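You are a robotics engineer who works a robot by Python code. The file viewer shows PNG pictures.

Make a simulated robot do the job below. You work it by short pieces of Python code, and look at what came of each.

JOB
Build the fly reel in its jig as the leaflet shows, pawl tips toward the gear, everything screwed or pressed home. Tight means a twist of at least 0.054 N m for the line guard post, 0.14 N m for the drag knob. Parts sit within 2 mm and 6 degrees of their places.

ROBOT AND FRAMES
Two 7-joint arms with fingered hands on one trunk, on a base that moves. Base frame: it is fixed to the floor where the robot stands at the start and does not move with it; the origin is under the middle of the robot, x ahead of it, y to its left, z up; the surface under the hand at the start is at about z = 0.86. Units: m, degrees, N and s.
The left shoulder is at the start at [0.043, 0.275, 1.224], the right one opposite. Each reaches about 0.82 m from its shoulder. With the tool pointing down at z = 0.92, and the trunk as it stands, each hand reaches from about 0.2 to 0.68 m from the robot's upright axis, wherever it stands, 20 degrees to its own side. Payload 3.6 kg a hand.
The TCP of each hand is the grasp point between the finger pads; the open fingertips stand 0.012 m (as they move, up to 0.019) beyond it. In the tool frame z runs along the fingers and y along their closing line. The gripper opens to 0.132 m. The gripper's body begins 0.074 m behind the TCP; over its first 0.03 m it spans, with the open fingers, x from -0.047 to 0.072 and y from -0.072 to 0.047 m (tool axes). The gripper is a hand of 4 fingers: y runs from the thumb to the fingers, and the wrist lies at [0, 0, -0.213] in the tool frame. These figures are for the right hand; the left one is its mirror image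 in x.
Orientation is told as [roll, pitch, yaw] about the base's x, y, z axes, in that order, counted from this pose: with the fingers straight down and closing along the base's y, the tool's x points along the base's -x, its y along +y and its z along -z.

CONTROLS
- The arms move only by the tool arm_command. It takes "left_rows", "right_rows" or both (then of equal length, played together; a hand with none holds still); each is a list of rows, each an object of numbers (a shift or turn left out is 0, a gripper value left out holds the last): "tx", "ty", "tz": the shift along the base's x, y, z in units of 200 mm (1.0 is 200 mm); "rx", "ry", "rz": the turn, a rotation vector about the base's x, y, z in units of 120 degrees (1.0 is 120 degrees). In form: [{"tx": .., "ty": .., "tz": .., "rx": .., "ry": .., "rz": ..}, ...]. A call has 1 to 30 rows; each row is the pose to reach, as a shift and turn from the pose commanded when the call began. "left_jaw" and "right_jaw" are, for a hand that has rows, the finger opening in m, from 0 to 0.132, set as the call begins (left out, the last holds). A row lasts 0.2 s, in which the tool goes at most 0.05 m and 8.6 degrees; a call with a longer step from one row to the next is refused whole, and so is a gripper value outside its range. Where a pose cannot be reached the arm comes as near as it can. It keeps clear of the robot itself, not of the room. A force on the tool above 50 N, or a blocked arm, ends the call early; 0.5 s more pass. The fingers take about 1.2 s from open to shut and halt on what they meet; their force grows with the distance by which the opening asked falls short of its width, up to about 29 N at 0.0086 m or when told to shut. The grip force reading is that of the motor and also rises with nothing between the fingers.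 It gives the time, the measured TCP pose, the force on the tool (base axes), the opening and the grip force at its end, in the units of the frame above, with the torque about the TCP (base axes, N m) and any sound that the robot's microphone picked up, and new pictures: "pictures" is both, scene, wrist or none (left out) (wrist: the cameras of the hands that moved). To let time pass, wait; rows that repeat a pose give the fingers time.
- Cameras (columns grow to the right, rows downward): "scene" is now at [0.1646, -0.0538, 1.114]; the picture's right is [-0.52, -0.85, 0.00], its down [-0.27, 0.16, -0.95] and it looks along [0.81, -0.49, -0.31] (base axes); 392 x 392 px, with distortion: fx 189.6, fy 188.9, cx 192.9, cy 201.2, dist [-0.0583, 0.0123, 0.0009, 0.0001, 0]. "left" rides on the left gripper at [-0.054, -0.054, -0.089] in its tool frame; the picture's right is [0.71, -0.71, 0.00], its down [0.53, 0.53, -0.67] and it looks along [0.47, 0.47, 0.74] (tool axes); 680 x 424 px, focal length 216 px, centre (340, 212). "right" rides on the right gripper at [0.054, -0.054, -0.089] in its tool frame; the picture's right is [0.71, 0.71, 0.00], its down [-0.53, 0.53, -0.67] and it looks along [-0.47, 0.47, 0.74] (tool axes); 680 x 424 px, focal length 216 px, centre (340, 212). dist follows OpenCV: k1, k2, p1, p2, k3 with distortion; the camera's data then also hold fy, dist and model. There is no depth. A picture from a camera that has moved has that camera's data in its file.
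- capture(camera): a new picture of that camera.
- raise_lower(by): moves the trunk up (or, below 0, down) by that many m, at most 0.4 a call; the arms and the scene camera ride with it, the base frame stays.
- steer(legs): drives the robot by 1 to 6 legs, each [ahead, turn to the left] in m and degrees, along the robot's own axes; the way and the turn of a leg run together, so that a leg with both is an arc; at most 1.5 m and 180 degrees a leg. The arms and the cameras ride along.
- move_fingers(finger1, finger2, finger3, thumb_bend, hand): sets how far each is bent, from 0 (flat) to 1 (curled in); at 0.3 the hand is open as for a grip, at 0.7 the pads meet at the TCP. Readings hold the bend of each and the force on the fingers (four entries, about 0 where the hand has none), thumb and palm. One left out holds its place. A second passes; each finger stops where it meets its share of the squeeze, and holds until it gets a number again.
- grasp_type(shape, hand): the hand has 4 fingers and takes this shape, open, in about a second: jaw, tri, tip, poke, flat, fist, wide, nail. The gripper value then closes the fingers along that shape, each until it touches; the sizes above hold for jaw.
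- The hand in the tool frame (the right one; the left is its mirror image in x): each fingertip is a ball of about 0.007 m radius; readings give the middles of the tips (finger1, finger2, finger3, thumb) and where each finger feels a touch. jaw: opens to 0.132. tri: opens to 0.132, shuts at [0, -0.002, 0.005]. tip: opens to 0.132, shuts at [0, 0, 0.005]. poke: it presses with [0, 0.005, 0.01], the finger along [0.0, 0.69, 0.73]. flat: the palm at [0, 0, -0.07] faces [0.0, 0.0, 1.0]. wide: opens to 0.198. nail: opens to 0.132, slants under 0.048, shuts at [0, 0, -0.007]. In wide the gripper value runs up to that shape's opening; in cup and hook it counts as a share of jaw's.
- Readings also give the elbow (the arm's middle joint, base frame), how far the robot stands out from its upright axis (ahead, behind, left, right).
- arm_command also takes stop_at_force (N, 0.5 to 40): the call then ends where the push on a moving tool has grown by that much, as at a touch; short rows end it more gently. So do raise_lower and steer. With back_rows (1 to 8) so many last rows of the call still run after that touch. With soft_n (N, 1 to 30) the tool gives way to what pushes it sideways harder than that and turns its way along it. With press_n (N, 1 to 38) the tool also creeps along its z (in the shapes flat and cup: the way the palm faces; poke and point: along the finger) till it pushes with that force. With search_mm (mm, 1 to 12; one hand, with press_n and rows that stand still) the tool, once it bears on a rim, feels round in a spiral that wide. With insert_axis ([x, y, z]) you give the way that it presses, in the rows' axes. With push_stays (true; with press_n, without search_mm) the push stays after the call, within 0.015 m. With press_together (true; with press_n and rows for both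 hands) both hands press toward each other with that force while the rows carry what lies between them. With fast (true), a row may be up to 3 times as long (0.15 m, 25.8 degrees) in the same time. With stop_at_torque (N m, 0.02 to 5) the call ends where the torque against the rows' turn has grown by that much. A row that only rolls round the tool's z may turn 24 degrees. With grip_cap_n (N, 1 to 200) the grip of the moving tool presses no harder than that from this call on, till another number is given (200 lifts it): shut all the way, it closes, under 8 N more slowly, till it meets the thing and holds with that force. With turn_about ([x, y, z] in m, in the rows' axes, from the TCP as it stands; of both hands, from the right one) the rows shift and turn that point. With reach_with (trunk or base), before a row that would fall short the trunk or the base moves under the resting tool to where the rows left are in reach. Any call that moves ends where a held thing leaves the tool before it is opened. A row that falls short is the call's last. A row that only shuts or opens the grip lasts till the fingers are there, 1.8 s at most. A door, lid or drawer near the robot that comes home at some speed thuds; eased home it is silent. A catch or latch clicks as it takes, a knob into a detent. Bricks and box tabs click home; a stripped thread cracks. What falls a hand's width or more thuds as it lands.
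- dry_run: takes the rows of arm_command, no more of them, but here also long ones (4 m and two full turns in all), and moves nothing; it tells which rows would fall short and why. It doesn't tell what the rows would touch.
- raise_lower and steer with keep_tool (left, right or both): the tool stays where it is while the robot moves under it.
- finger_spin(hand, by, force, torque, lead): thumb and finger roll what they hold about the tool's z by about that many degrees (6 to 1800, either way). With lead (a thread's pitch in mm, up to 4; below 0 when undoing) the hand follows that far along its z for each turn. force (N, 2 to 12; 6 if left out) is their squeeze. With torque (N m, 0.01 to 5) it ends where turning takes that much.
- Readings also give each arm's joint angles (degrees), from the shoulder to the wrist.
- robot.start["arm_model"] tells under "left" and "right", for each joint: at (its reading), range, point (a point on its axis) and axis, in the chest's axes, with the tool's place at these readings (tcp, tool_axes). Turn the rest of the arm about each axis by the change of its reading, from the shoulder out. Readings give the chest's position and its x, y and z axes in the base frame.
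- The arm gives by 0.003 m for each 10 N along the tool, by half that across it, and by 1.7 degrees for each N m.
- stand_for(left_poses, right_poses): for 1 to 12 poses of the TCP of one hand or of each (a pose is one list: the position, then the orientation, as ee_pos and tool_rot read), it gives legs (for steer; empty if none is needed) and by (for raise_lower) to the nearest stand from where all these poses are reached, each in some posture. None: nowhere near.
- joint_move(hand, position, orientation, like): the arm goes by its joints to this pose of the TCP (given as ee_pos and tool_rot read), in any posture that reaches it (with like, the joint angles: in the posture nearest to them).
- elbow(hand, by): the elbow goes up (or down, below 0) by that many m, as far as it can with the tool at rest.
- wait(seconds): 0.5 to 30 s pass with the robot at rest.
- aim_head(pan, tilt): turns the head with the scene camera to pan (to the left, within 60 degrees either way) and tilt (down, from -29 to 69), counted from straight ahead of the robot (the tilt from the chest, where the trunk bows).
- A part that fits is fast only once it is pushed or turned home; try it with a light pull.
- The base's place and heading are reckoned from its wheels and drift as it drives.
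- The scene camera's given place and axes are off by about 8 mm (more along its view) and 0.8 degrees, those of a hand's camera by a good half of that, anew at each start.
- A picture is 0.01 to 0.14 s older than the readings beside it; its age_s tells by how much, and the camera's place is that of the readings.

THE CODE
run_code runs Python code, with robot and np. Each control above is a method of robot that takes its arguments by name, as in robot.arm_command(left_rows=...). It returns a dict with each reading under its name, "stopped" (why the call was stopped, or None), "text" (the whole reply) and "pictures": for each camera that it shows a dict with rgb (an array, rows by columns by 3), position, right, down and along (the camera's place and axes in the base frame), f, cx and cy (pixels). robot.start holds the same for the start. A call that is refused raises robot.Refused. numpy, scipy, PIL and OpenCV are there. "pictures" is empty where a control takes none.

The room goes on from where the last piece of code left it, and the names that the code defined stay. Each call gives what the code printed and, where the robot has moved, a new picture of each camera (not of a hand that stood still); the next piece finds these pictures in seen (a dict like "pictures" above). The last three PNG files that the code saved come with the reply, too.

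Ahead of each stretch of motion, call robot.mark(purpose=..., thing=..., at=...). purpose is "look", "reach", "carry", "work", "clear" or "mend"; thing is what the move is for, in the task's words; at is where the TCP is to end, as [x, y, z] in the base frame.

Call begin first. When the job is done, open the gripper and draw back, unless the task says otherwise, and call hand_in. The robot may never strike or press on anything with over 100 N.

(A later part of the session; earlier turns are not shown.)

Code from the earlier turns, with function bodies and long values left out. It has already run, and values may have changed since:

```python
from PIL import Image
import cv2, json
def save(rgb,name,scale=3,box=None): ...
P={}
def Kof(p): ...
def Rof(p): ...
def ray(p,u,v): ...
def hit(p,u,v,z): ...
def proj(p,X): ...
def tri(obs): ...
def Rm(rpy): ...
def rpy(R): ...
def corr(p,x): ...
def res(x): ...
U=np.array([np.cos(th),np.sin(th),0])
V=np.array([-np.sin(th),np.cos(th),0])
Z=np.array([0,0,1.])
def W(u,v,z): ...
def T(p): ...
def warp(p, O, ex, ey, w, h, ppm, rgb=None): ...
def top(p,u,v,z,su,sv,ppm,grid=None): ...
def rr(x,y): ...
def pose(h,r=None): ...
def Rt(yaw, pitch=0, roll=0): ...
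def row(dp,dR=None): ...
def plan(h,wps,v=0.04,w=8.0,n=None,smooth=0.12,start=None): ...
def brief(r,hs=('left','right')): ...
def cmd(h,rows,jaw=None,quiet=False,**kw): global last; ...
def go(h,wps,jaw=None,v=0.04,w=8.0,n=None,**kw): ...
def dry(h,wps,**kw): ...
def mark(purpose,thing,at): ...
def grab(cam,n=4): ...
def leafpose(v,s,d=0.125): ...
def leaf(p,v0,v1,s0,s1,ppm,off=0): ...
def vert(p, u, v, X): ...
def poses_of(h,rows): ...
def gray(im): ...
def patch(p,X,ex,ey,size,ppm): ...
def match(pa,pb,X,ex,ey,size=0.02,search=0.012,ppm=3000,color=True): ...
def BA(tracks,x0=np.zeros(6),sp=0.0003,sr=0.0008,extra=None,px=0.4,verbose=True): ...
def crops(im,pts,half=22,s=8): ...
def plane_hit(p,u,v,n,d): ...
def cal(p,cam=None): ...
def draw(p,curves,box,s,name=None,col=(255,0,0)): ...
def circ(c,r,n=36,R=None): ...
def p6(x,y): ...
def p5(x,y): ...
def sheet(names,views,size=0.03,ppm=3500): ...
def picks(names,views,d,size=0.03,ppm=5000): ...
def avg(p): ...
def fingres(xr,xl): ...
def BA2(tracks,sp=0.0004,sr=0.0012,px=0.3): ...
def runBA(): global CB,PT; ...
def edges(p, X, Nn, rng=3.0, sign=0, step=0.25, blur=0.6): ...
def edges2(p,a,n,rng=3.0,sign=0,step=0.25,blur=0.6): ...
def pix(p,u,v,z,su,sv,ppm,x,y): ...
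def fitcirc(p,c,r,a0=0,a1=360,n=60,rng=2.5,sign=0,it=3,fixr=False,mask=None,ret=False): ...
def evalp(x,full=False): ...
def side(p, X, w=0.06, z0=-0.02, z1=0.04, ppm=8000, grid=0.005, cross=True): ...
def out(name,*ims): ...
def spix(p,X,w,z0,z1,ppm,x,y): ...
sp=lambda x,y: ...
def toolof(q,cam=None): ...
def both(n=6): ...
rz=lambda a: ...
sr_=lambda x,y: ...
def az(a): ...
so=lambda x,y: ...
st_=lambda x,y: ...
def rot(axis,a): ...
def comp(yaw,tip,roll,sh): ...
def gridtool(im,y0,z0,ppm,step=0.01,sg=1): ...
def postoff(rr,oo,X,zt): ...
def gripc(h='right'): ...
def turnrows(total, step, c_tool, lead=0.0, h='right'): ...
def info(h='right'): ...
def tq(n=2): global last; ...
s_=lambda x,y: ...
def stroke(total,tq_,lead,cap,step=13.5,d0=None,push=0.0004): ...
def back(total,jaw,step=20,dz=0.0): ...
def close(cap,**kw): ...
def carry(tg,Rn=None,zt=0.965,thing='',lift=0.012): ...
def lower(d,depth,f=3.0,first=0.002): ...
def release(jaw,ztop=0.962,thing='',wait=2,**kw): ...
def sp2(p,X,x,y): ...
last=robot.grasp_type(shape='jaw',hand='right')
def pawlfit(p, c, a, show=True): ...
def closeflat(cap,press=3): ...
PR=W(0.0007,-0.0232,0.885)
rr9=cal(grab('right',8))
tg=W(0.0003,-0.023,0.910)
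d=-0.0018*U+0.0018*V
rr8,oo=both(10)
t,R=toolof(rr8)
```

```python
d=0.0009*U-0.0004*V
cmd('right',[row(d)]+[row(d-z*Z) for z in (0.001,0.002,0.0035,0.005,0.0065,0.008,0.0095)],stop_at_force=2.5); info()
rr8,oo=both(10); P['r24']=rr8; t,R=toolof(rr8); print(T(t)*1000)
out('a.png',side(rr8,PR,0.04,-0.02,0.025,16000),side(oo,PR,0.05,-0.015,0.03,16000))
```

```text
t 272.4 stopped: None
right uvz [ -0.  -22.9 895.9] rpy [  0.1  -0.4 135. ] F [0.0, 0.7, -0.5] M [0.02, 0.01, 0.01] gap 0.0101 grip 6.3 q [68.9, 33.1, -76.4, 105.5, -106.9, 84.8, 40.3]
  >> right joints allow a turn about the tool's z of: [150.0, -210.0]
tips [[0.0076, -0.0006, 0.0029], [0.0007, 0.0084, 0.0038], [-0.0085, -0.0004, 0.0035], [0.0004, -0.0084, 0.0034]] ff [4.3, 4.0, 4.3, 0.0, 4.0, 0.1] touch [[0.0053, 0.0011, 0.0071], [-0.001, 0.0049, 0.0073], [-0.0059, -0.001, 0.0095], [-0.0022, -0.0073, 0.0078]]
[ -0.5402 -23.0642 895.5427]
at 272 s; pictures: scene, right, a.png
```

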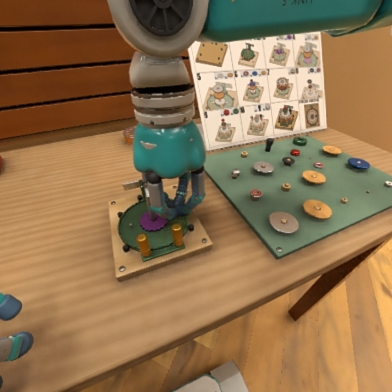

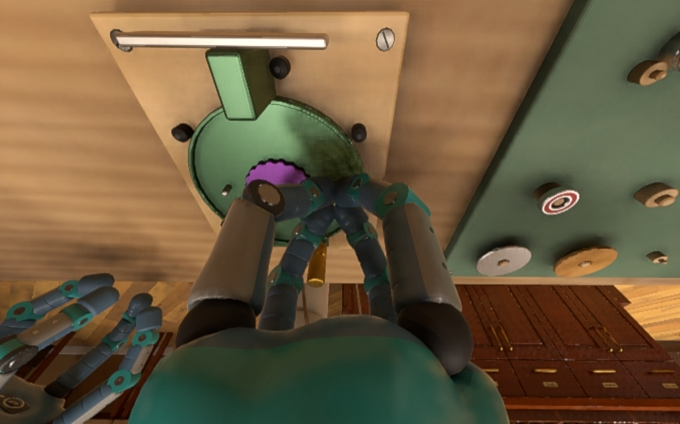

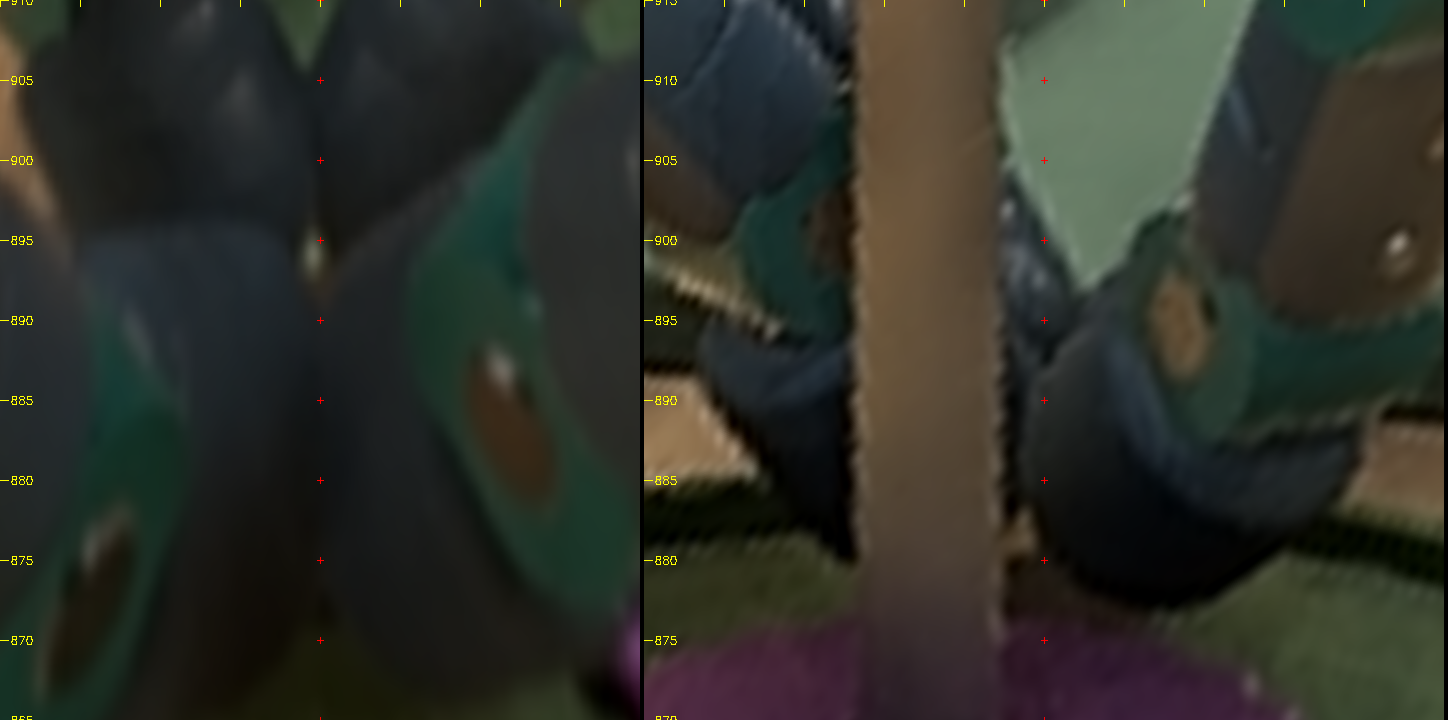

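```python
mark('clear','pawl',t+0.015*Z)
cmd('right',[row(0*Z),row(0.001*Z),row(0.005*Z),row(0.012*Z),row(0.014*Z)],jaw=0.026); info()
rr8,oo=both(10); P['r25']=rr8; t,R=toolof(rr8); print(T(t)*1000)
cA,aA,M=pawlfit(rr8,W(-0.0005,-0.023,0.8847),85)
out('a.png',draw(rr8,[M],(265,150,375,235),8),side(oo,PR,0.05,-0.015,0.03,12000))
out('b.png',top(rr8,0.005,0.005,0.8847,0.08,0.11,11000,0.005))
```

```text
t 274.4 stopped: None
right uvz [ -0.8 -23.2 910.4] rpy [  0.1  -0.4 135. ] F [-0.1, 0.5, 1.0] M [0.04, 0.03, 0.01] gap 0.0262 grip 0.1 q [70.1, 33.7, -75.3, 106.6, -105.4, 86.0, 40.8]
  >> right joints allow a turn about the tool's z of: [140.0, -210.0]
tips [[0.0202, 0.0001, 0.0051], [0.0001, 0.0204, 0.0049], [-0.0189, 0.0007, 0.0056], [-0.0004, -0.0201, 0.0046]] ff [0.0, 0.0, 0.0, 0.0, 0.1, 0.1] touch None
[ -1.027  -23.6296 910.1165]
pawl [ -0.4802 -24.0954 884.7   ] az 77.1 scale 0.997 n 41 res 0.1
at 274 s; pictures: scene, right, a.png, b.png
```

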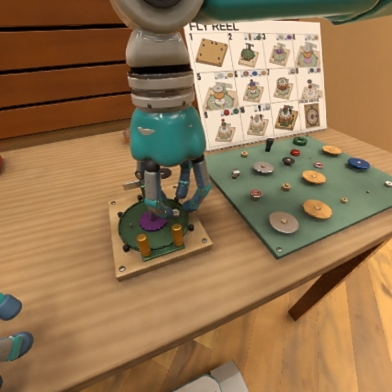

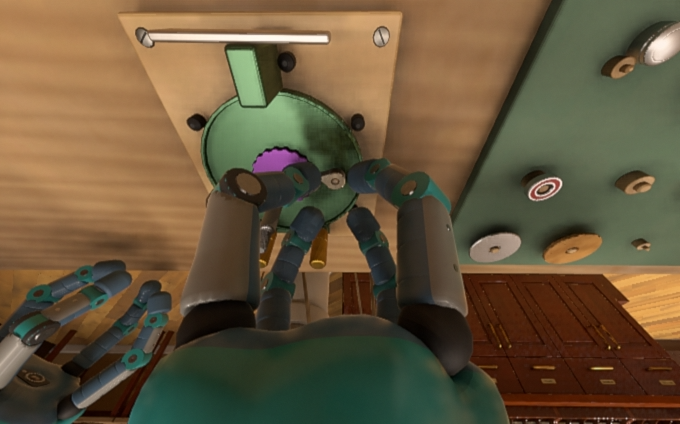

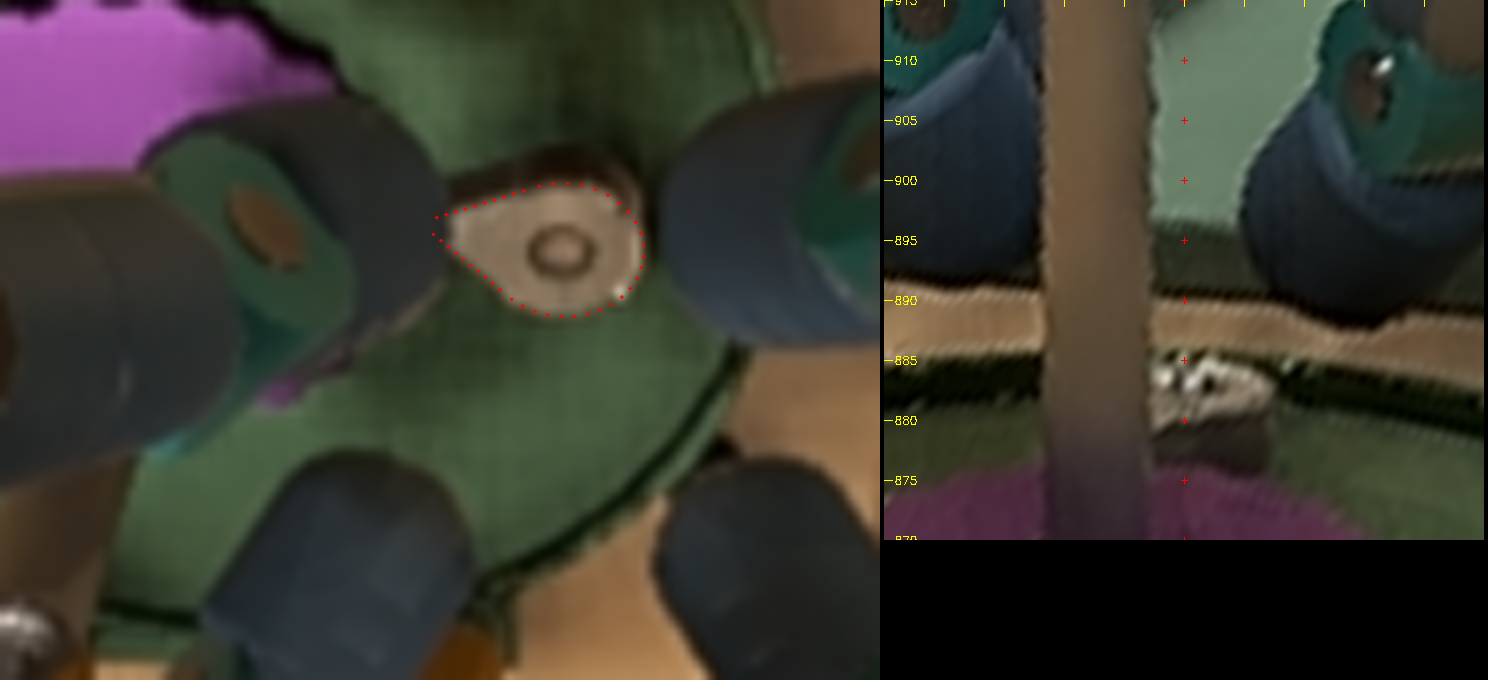

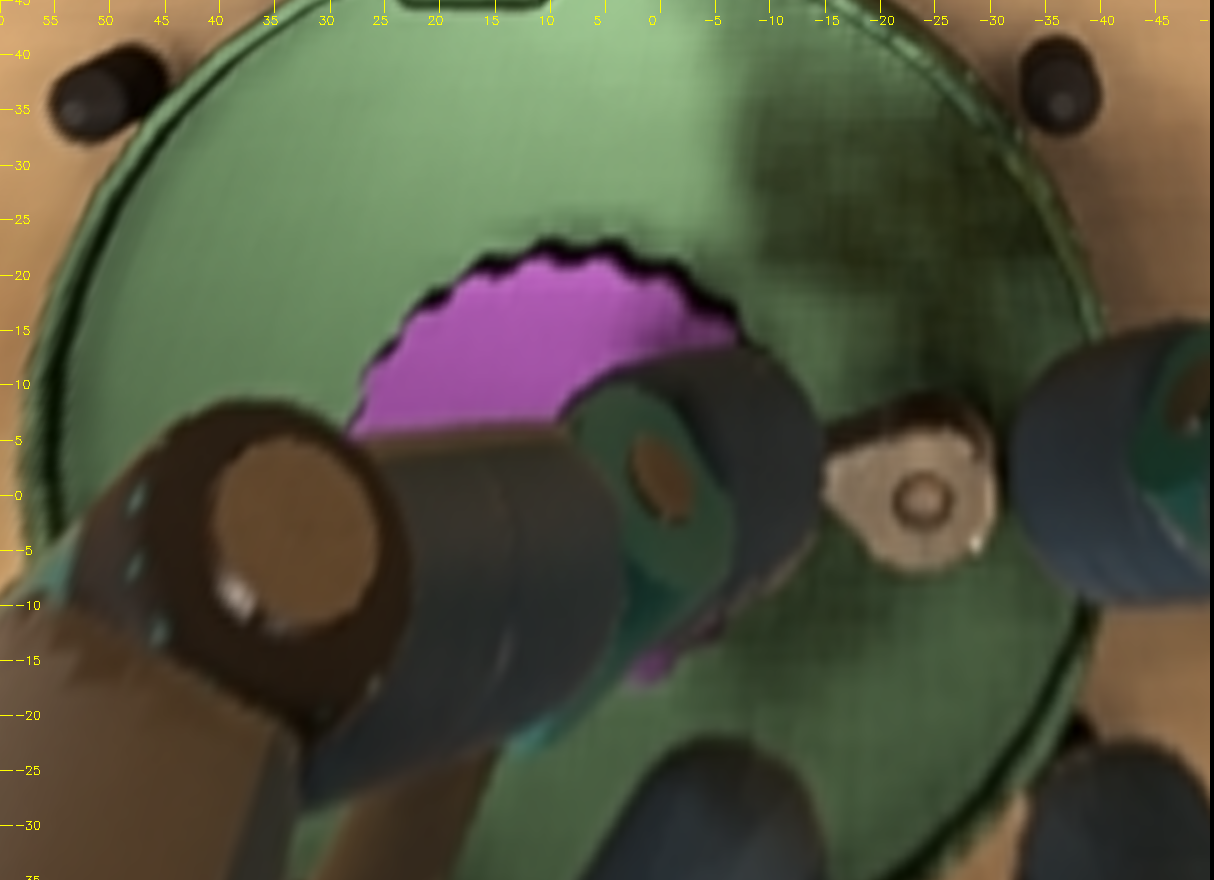

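```python
def frameyaw(p):
    # foot bar's two ends (top at about z 0.905)
    im=top(p,0.073,0.01,0.906,0.03,0.09,8000); g=cv2.GaussianBlur(gray(im),(0,0),1.5)
    xs=np.arange(170,550,5); w=np.clip(g[:,xs]-0.85*g[:,xs].max(0),0,None); ys=(w*np.arange(g.shape[0])[:,None]).sum(0)/w.sum(0)
    k=np.polyfit(xs,ys,1); return -np.degrees(np.arctan(k[0])),np.std(ys-np.polyval(k,xs))/8
print('frame yaw',frameyaw(rr8),frameyaw(P['r17']))
mark('work','pawl',W(-0.0005,-0.024,0.895))
d=(cA-t)*[1,1,0]
cmd('right',[row(d*.5-0.002*Z,rz(-5)),row(d-0.006*Z,rz(-9)),row(d-0.009*Z,rz(-9))]+[row(d-z*Z,rz(-9)) for z in (0.011,0.013,0.015,0.0165,0.018)],jaw=0.008,stop_at_force=2.0); info()
rr8,oo=both(10); t,R=toolof(rr8); print(T(t)*1000)
out('a.png',draw(rr8,[],(265,150,375,235),8),side(oo,PR,0.05,-0.015,0.03,12000))
```

```text
frame yaw (np.float64(-0.25250268128496867), np.float64(0.017058251409636512)) (np.float64(-0.3685888368722012), np.float64(0.04148473112636732))
t 276.4 stopped: stopped in row 8 (right hand): the force on the tool changed by as much as was asked; the commanded pose now lies on the row's line, as far along as the tool got
right uvz [  1.  -23.  895.5] rpy [  0.   -0.1 125.9] F [-0.8, 0.2, 1.4] M [-0.03, -0.03, -0.01] gap 0.01 grip 5.6 q [68.3, 33.0, -75.6, 105.4, -107.5, 85.6, 49.1]
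  >> right joints allow a turn about the tool's z of: [140.0, -220.0]
  >> stopped in row 8 (right hand): the force on the tool changed by as much as was asked; the commanded pose now lies on the row's line, as far along as the tool got
tips [[0.0059, 0.0, 0.003], [0.0001, 0.008, 0.0026], [-0.0062, 0.0007, 0.0028], [-0.0008, -0.0092, 0.0026]] ff [0.1, 0.0, 0.0, 0.0, 0.0, 0.0] touch None
[  0.9667 -23.5823 895.6685]
at 276 s; pictures: scene, right, a.png
```

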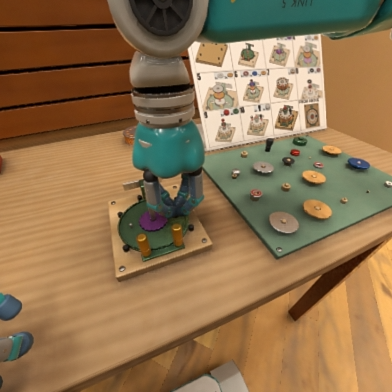

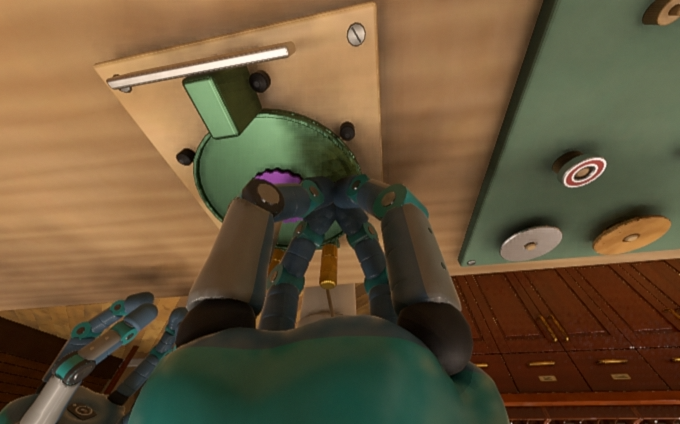

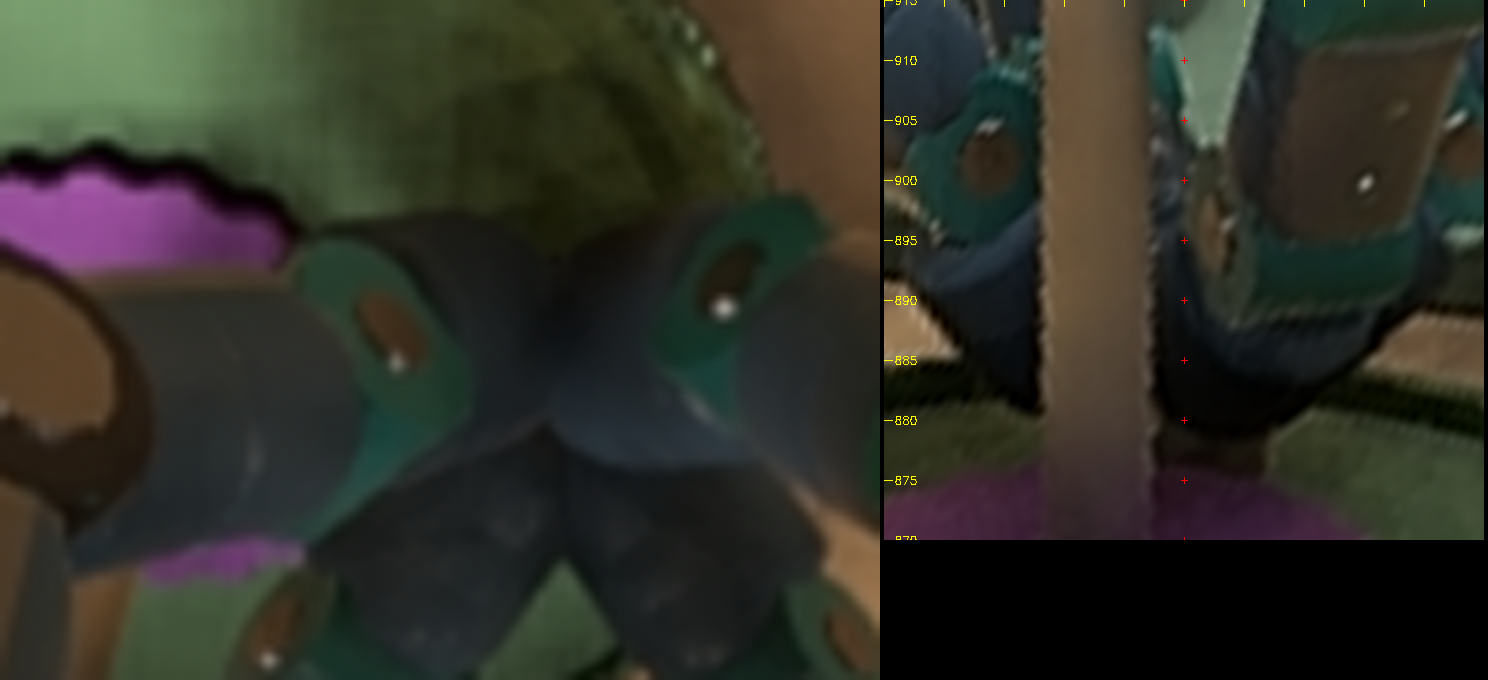

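```python
cmd('right',[row(0*Z)]*4,press_n=2.5); info()
if sum(last['right_finger forces'][:5])>1.0:
    cmd('right',[row(0*Z,rz(a)) for a in (4,9,13,13)],press_n=2.5); info()
    cmd('right',[row(z*Z) for z in (0.002,0.006,0.012)],quiet=True)
    cmd('right',[row(z*Z) for z in (0.006,0.012,0.014)],jaw=0.03)
    rr8,oo=both(10); t,R=toolof(rr8); print(T(t)*1000)
    cA,aA,M=pawlfit(rr8,W(-0.0005,-0.023,0.8847),88); print(frameyaw(rr8))
    out('a.png',draw(rr8,[M],(265,130,375,215),8),side(oo,PR,0.05,-0.015,0.03,12000))
```

```text
t 277.4 stopped: None
right uvz [  1.2 -22.8 895.4] rpy [  0.   -0.1 125.9] F [0.2, -1.9, 2.9] M [-0.04, -0.01, -0.02] gap 0.0099 grip 5.2 q [68.3, 32.9, -75.6, 105.3, -107.5, 85.6, 49.1]
  >> right joints allow a turn about the tool's z of: [140.0, -220.0]
tips [[0.0059, 0.0, 0.003], [0.0001, 0.008, 0.0026], [-0.0062, 0.0007, 0.0028], [-0.0008, -0.0092, 0.0026]] ff [0.1, 0.1, 0.0, 0.0, 0.0, 0.0] touch None
at 277 s; pictures: scene
```

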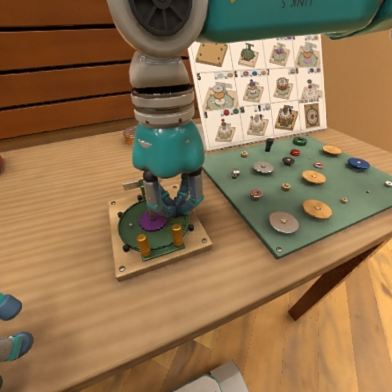

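```python
cmd('right',[row(0*Z,rz(a)) for a in (4,9,13,13)],press_n=2.5); info()
cmd('right',[row(z*Z) for z in (0.002,0.006,0.011)],quiet=True)
cmd('right',[row(z*Z) for z in (0.003,0.005,0.005)],jaw=0.03)
rr8,oo=both(10); t,R=toolof(rr8); print(T(t)*1000)
cA,aA,M=pawlfit(rr8,W(-0.0005,-0.023,0.8847),85); print(frameyaw(rr8))
out('a.png',draw(rr8,[M],(265,130,375,215),8),side(oo,PR,0.05,-0.015,0.03,12000))
```

```text
t 278.7 stopped: None
right uvz [  1.  -22.6 895.4] rpy [  0.1  -0.2 139.1] F [0.4, 0.2, 2.7] M [-0.02, 0.02, -0.01] gap 0.009 grip 5.5 q [69.4, 33.1, -76.8, 105.2, -106.6, 84.5, 36.2]
  >> right joints allow a turn about the tool's z of: [150.0, -210.0]
tips [[0.0059, 0.0, 0.003], [0.0001, 0.008, 0.0026], [-0.0062, 0.0007, 0.0028], [0.0, -0.0092, 0.0034]] ff [0.0, 0.0, 0.1, 0.0, 0.0, 0.0] touch None
t 280.6 stopped: None
right uvz [  0.3 -23.3 905.2] rpy [  0.2  -0.1 139. ] F [-0.1, 0.1, -0.7] M [0.0, -0.02, 0.03] gap 0.0297 grip 0.0 q [70.1, 33.5, -76.1, 105.9, -105.7, 85.3, 36.6]
  >> right joints allow a turn about the tool's z of: [150.0, -210.0]
[  0.4624 -23.6434 904.501 ]
pawl [  0.2122 -23.3497 884.7   ] az 80.1 scale 0.979 n 43 res 0.14
(np.float64(-0.2535236639699406), np.float64(0.015096744100545014))
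at 281 s; pictures: scene, right, a.png
```

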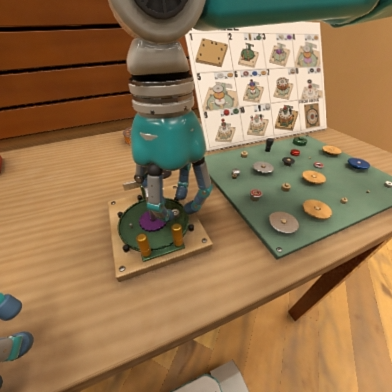

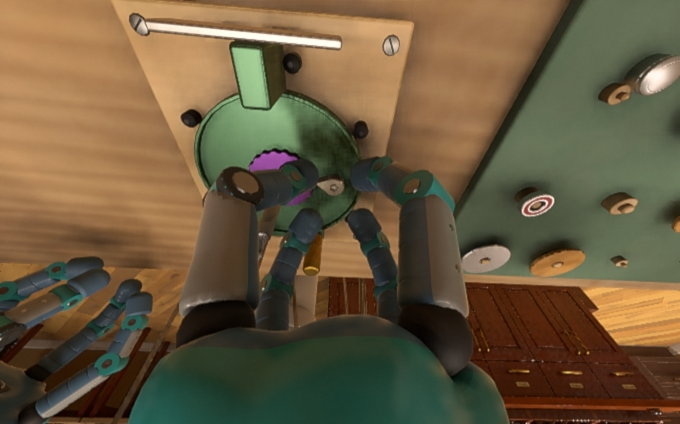

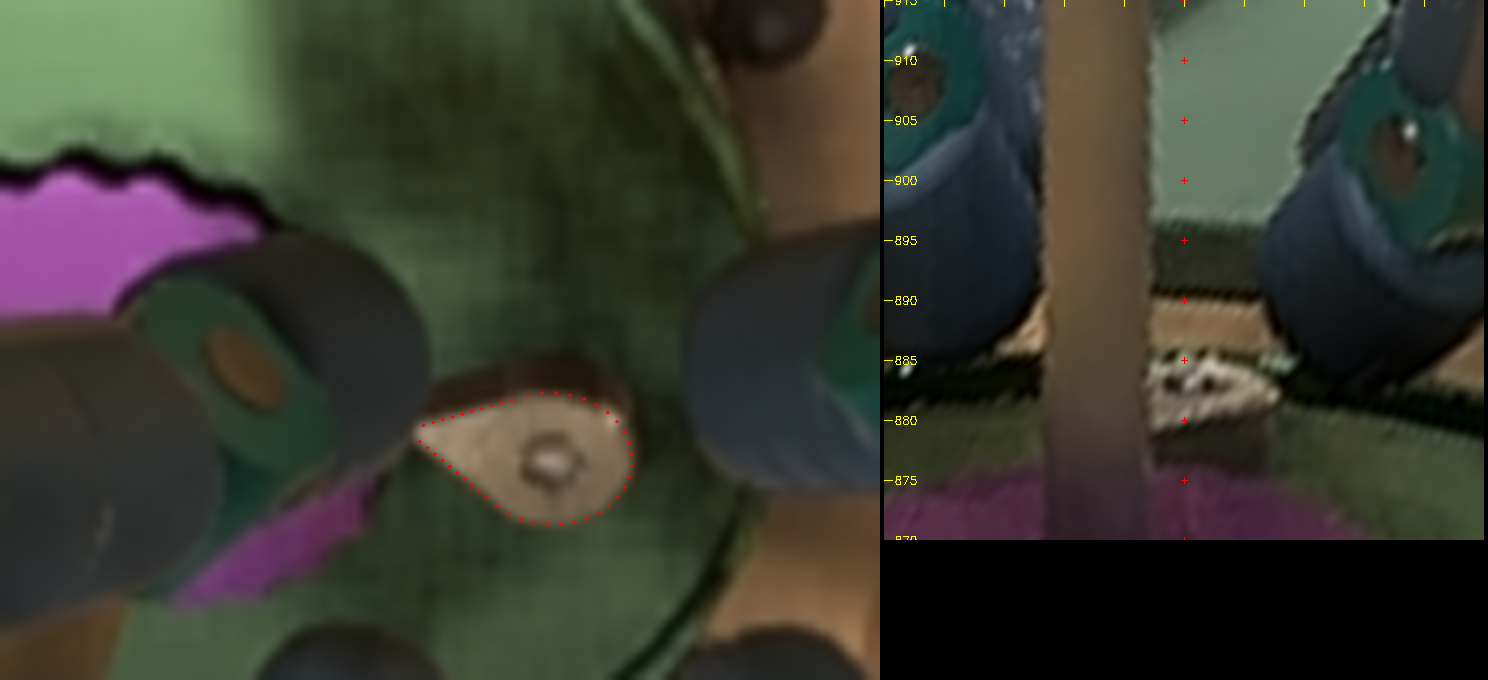

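```python
d=(cA-t)*[1,1,0]; dR=rz(-14)
cmd('right',[row(d*.5,rz(-7)),row(d-0.003*Z,dR),row(d-0.006*Z,dR)]+[row(d-z*Z,dR) for z in (0.008,0.010,0.0115,0.013,0.0145)],jaw=0.019,stop_at_force=2.5); info()
rr8,oo=both(10); t,R=toolof(rr8); print(T(t)*1000)
cA,aA,M=pawlfit(rr8,W(0,-0.0233,0.8847),80)
out('a.png',draw(rr8,[M],(295,160,375,235),10),side(oo,PR,0.05,-0.015,0.03,12000))
```

```text
t 282.6 stopped: stopped in row 7 (right hand): the force on the tool changed by as much as was asked; the commanded pose now lies on the row's line, as far along as the tool got
right uvz [ -0.6 -25.9 894.9] rpy [  0.2  -0.3 125. ] F [-0.3, -0.6, 1.3] M [0.02, 0.04, -0.01] gap 0.0183 grip 0.1 q [68.2, 33.0, -75.6, 105.3, -107.3, 85.6, 49.8]
  >> right joints allow a turn about the tool's z of: [140.0, -220.0]
  >> stopped in row 7 (right hand): the force on the tool changed by as much as was asked; the commanded pose now lies on the row's line, as far along as the tool got
tips [[0.0172, 0.0006, 0.0052], [0.0001, 0.0158, 0.0054], [-0.0152, 0.0008, 0.0051], [0.0003, -0.0158, 0.0053]] ff [0.0, 0.1, 0.9, 0.0, 0.1, 0.0] touch [None, None, [-0.0166, -0.0037, 0.0122], None]
[ -0.6457 -25.1498 894.8011]
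pawl [ -0.4738 -24.7555 884.7   ] az 82.9 scale 0.957 n 42 res 0.18
at 283 s; pictures: scene, right, a.png
```

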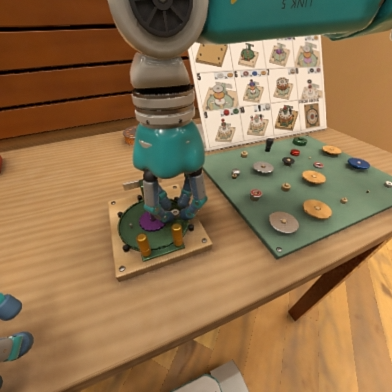

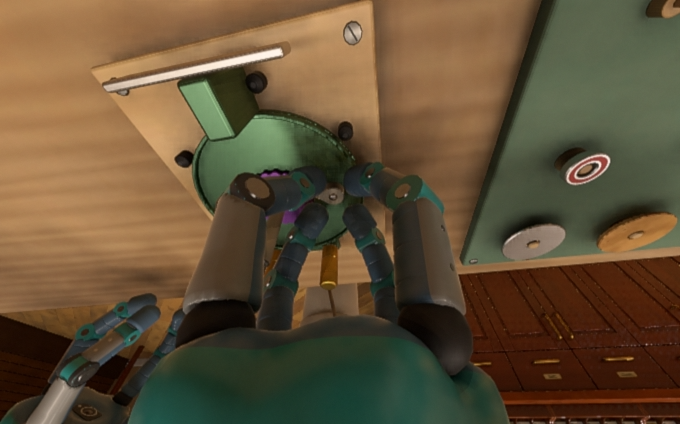

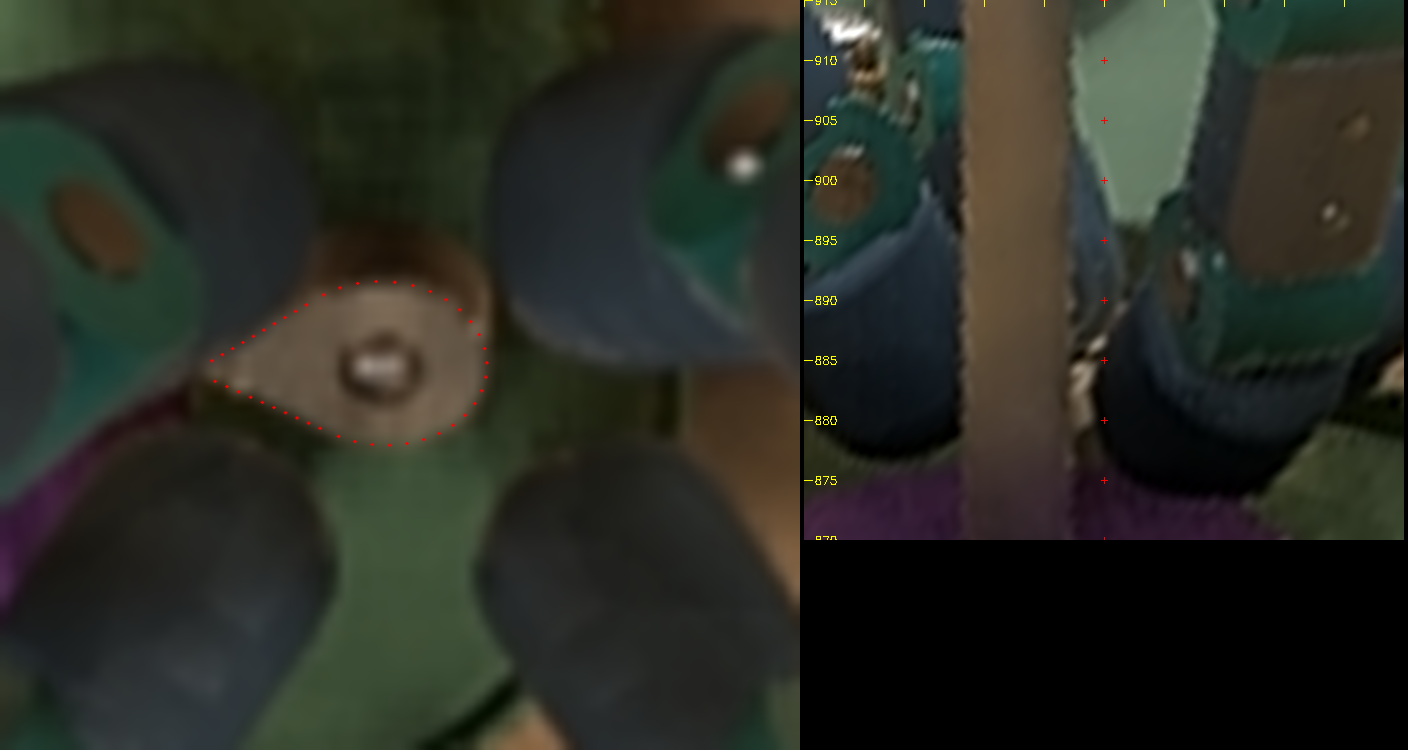

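```python
cmd('right',[row(0*Z)]*4,jaw=0.0,grip_cap_n=4,press_n=2); info()
rr8,oo=both(10); t,R=toolof(rr8); print(T(t)*1000)
out('a.png',draw(rr8,[],(295,160,375,235),10),side(oo,PR,0.05,-0.015,0.03,12000))
```

```text
t 284.1 stopped: None
right uvz [ -0.5 -23.1 895.9] rpy [  0.1  -0.3 125. ] F [0.1, -0.7, 2.5] M [-0.04, 0.0, 0.03] gap 0.0041 grip 3.6 q [68.3, 32.9, -75.5, 105.3, -107.3, 85.7, 49.9]
  >> right joints allow a turn about the tool's z of: [140.0, -220.0]
tips [[0.0077, -0.0002, 0.0053], [0.0003, 0.0082, 0.0037], [-0.0094, -0.0004, 0.0048], [-0.0007, -0.0069, 0.0049]] ff [0.0, 0.0, 3.5, 0.0, 0.0, 0.1] touch [None, None, [-0.0066, -0.0019, 0.0091], None]
[ -0.609  -23.4042 895.8494]
at 284 s; pictures: scene, right, a.png
```

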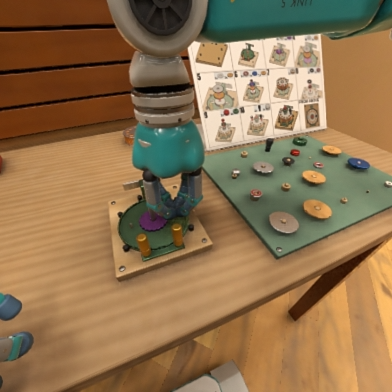

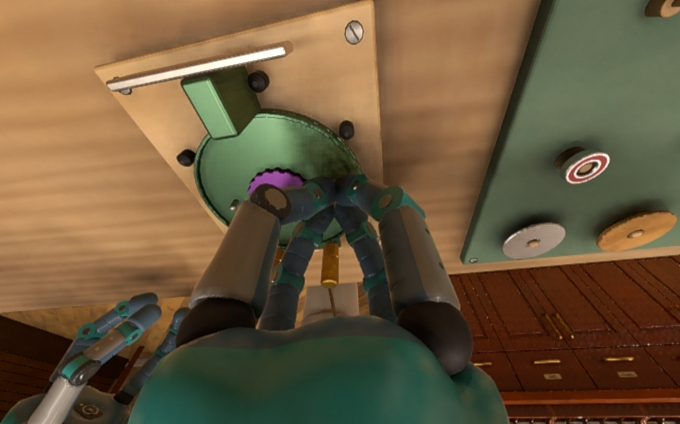

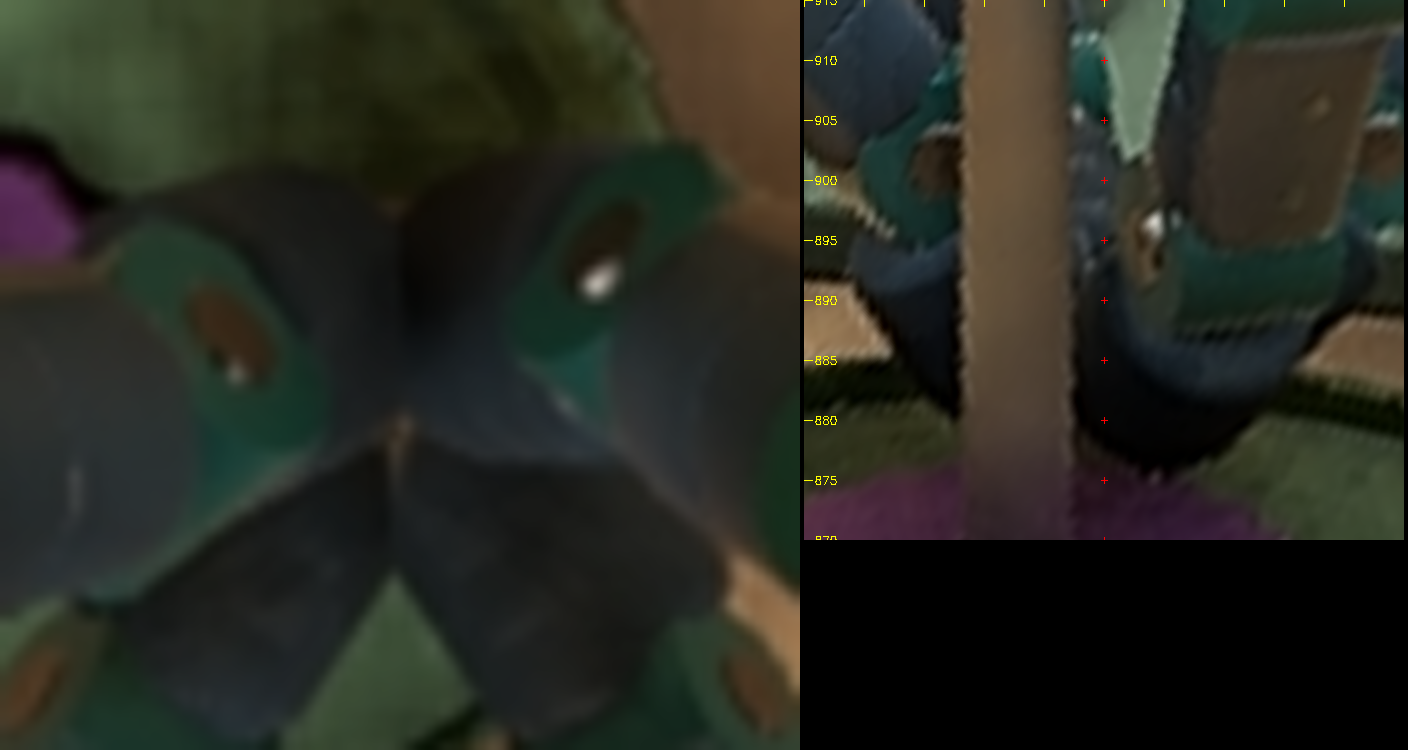

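```python
cmd('right',[row(0*Z)]*2+[row(0*Z,rz(a)) for a in (3,6,9,9)],press_n=4); info()
cmd('right',[row(z*Z) for z in (0.002,0.005,0.008)],quiet=True); info()
cmd('right',[row(z*Z) for z in (0.002,0.003,0.003)],jaw=0.03)
rr8,oo=both(10); t,R=toolof(rr8); print(T(t)*1000)
cA,aA,M=pawlfit(rr8,W(-0.0005,-0.023,0.884),85); print(frameyaw(rr8))
out('a.png',draw(rr8,[M],(285,150,365,225),10),side(oo,PR,0.05,-0.015,0.03,12000))
```

```text
t 285.5 stopped: None
right uvz [ -0.7 -23.1 895.9] rpy [ -0.1  -0.3 133.8] F [-0.1, -0.4, 4.1] M [-0.02, -0.04, -0.03] gap 0.0041 grip 4.1 q [68.9, 33.2, -76.4, 105.6, -107.1, 84.9, 41.6]
  >> right joints allow a turn about the tool's z of: [140.0, -210.0]
tips [[0.007, 0.001, 0.0047], [0.0003, 0.0082, 0.0037], [-0.0094, -0.0004, 0.0048], [-0.0007, -0.0069, 0.0049]] ff [0.0, 0.1, 3.8, 0.0, 0.0, 0.0] touch [None, None, [-0.0059, -0.0015, 0.0094], None]
tips [[0.007, 0.001, 0.0047], [0.0002, 0.0078, 0.005], [-0.0074, -0.0002, 0.0046], [-0.0007, -0.0069, 0.0049]] ff [0.1, 0.1, 0.1, 0.0, 0.0, 0.0] touch None
t 287.3 stopped: None
right uvz [ -0.4 -23.4 905.8] rpy [  0.   -0.3 133.9] F [-0.2, 0.5, 0.6] M [0.0, -0.01, 0.04] gap 0.0294 grip 0.0 q [69.7, 33.6, -75.7, 106.2, -106.0, 85.6, 41.7]
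  >> right joints allow a turn about the tool's z of: [140.0, -210.0]
[ -0.2782 -24.0406 905.088 ]
pawl [ -0.1785 -23.6951 884.    ] az 84.0 scale 1.007 n 44 res 0.13
(np.float64(-0.17179347827337357), np.float64(0.018283501124303332))
at 287 s; pictures: scene, right, a.png
```

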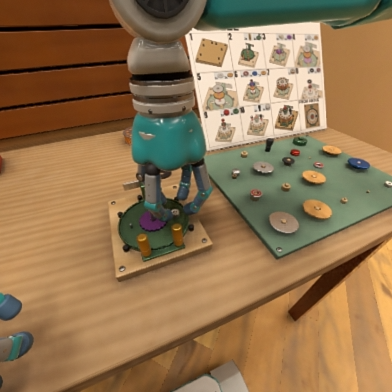

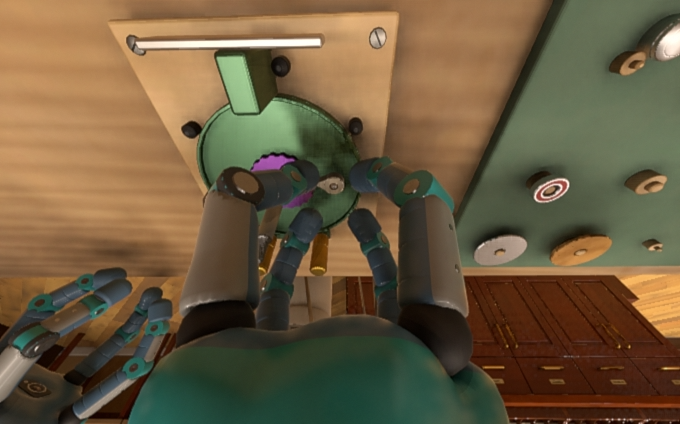

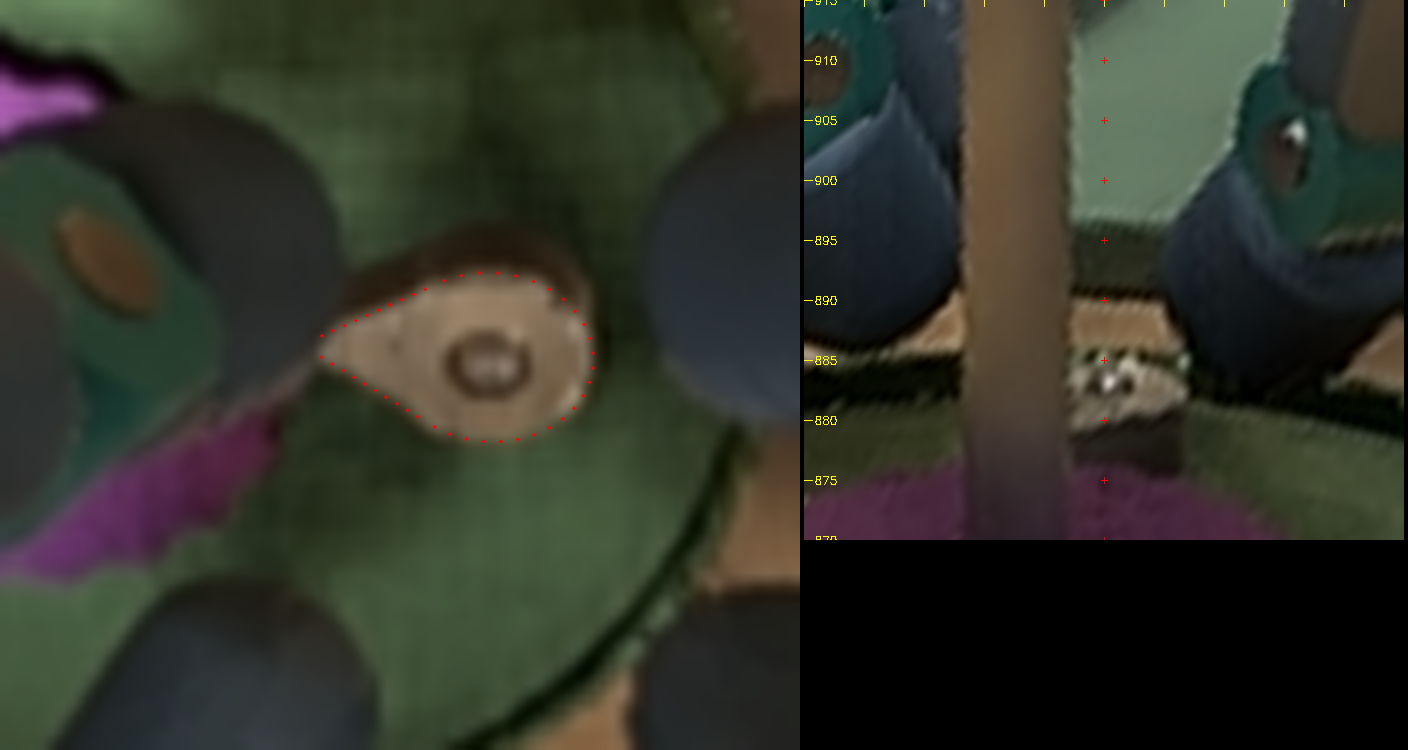

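```python
r,o=both(3)
Image.fromarray(r['rgb']).resize((1360,848),Image.BICUBIC).save('r.png')
Image.fromarray(o['rgb']).resize((1360,848),Image.BICUBIC).save('o.png')
out('t.png',top(r,0.0,0.01,0.884,0.12,0.14,7000,0.01))
```

```text
at 287 s; pictures: r.png, o.png, t.png
```

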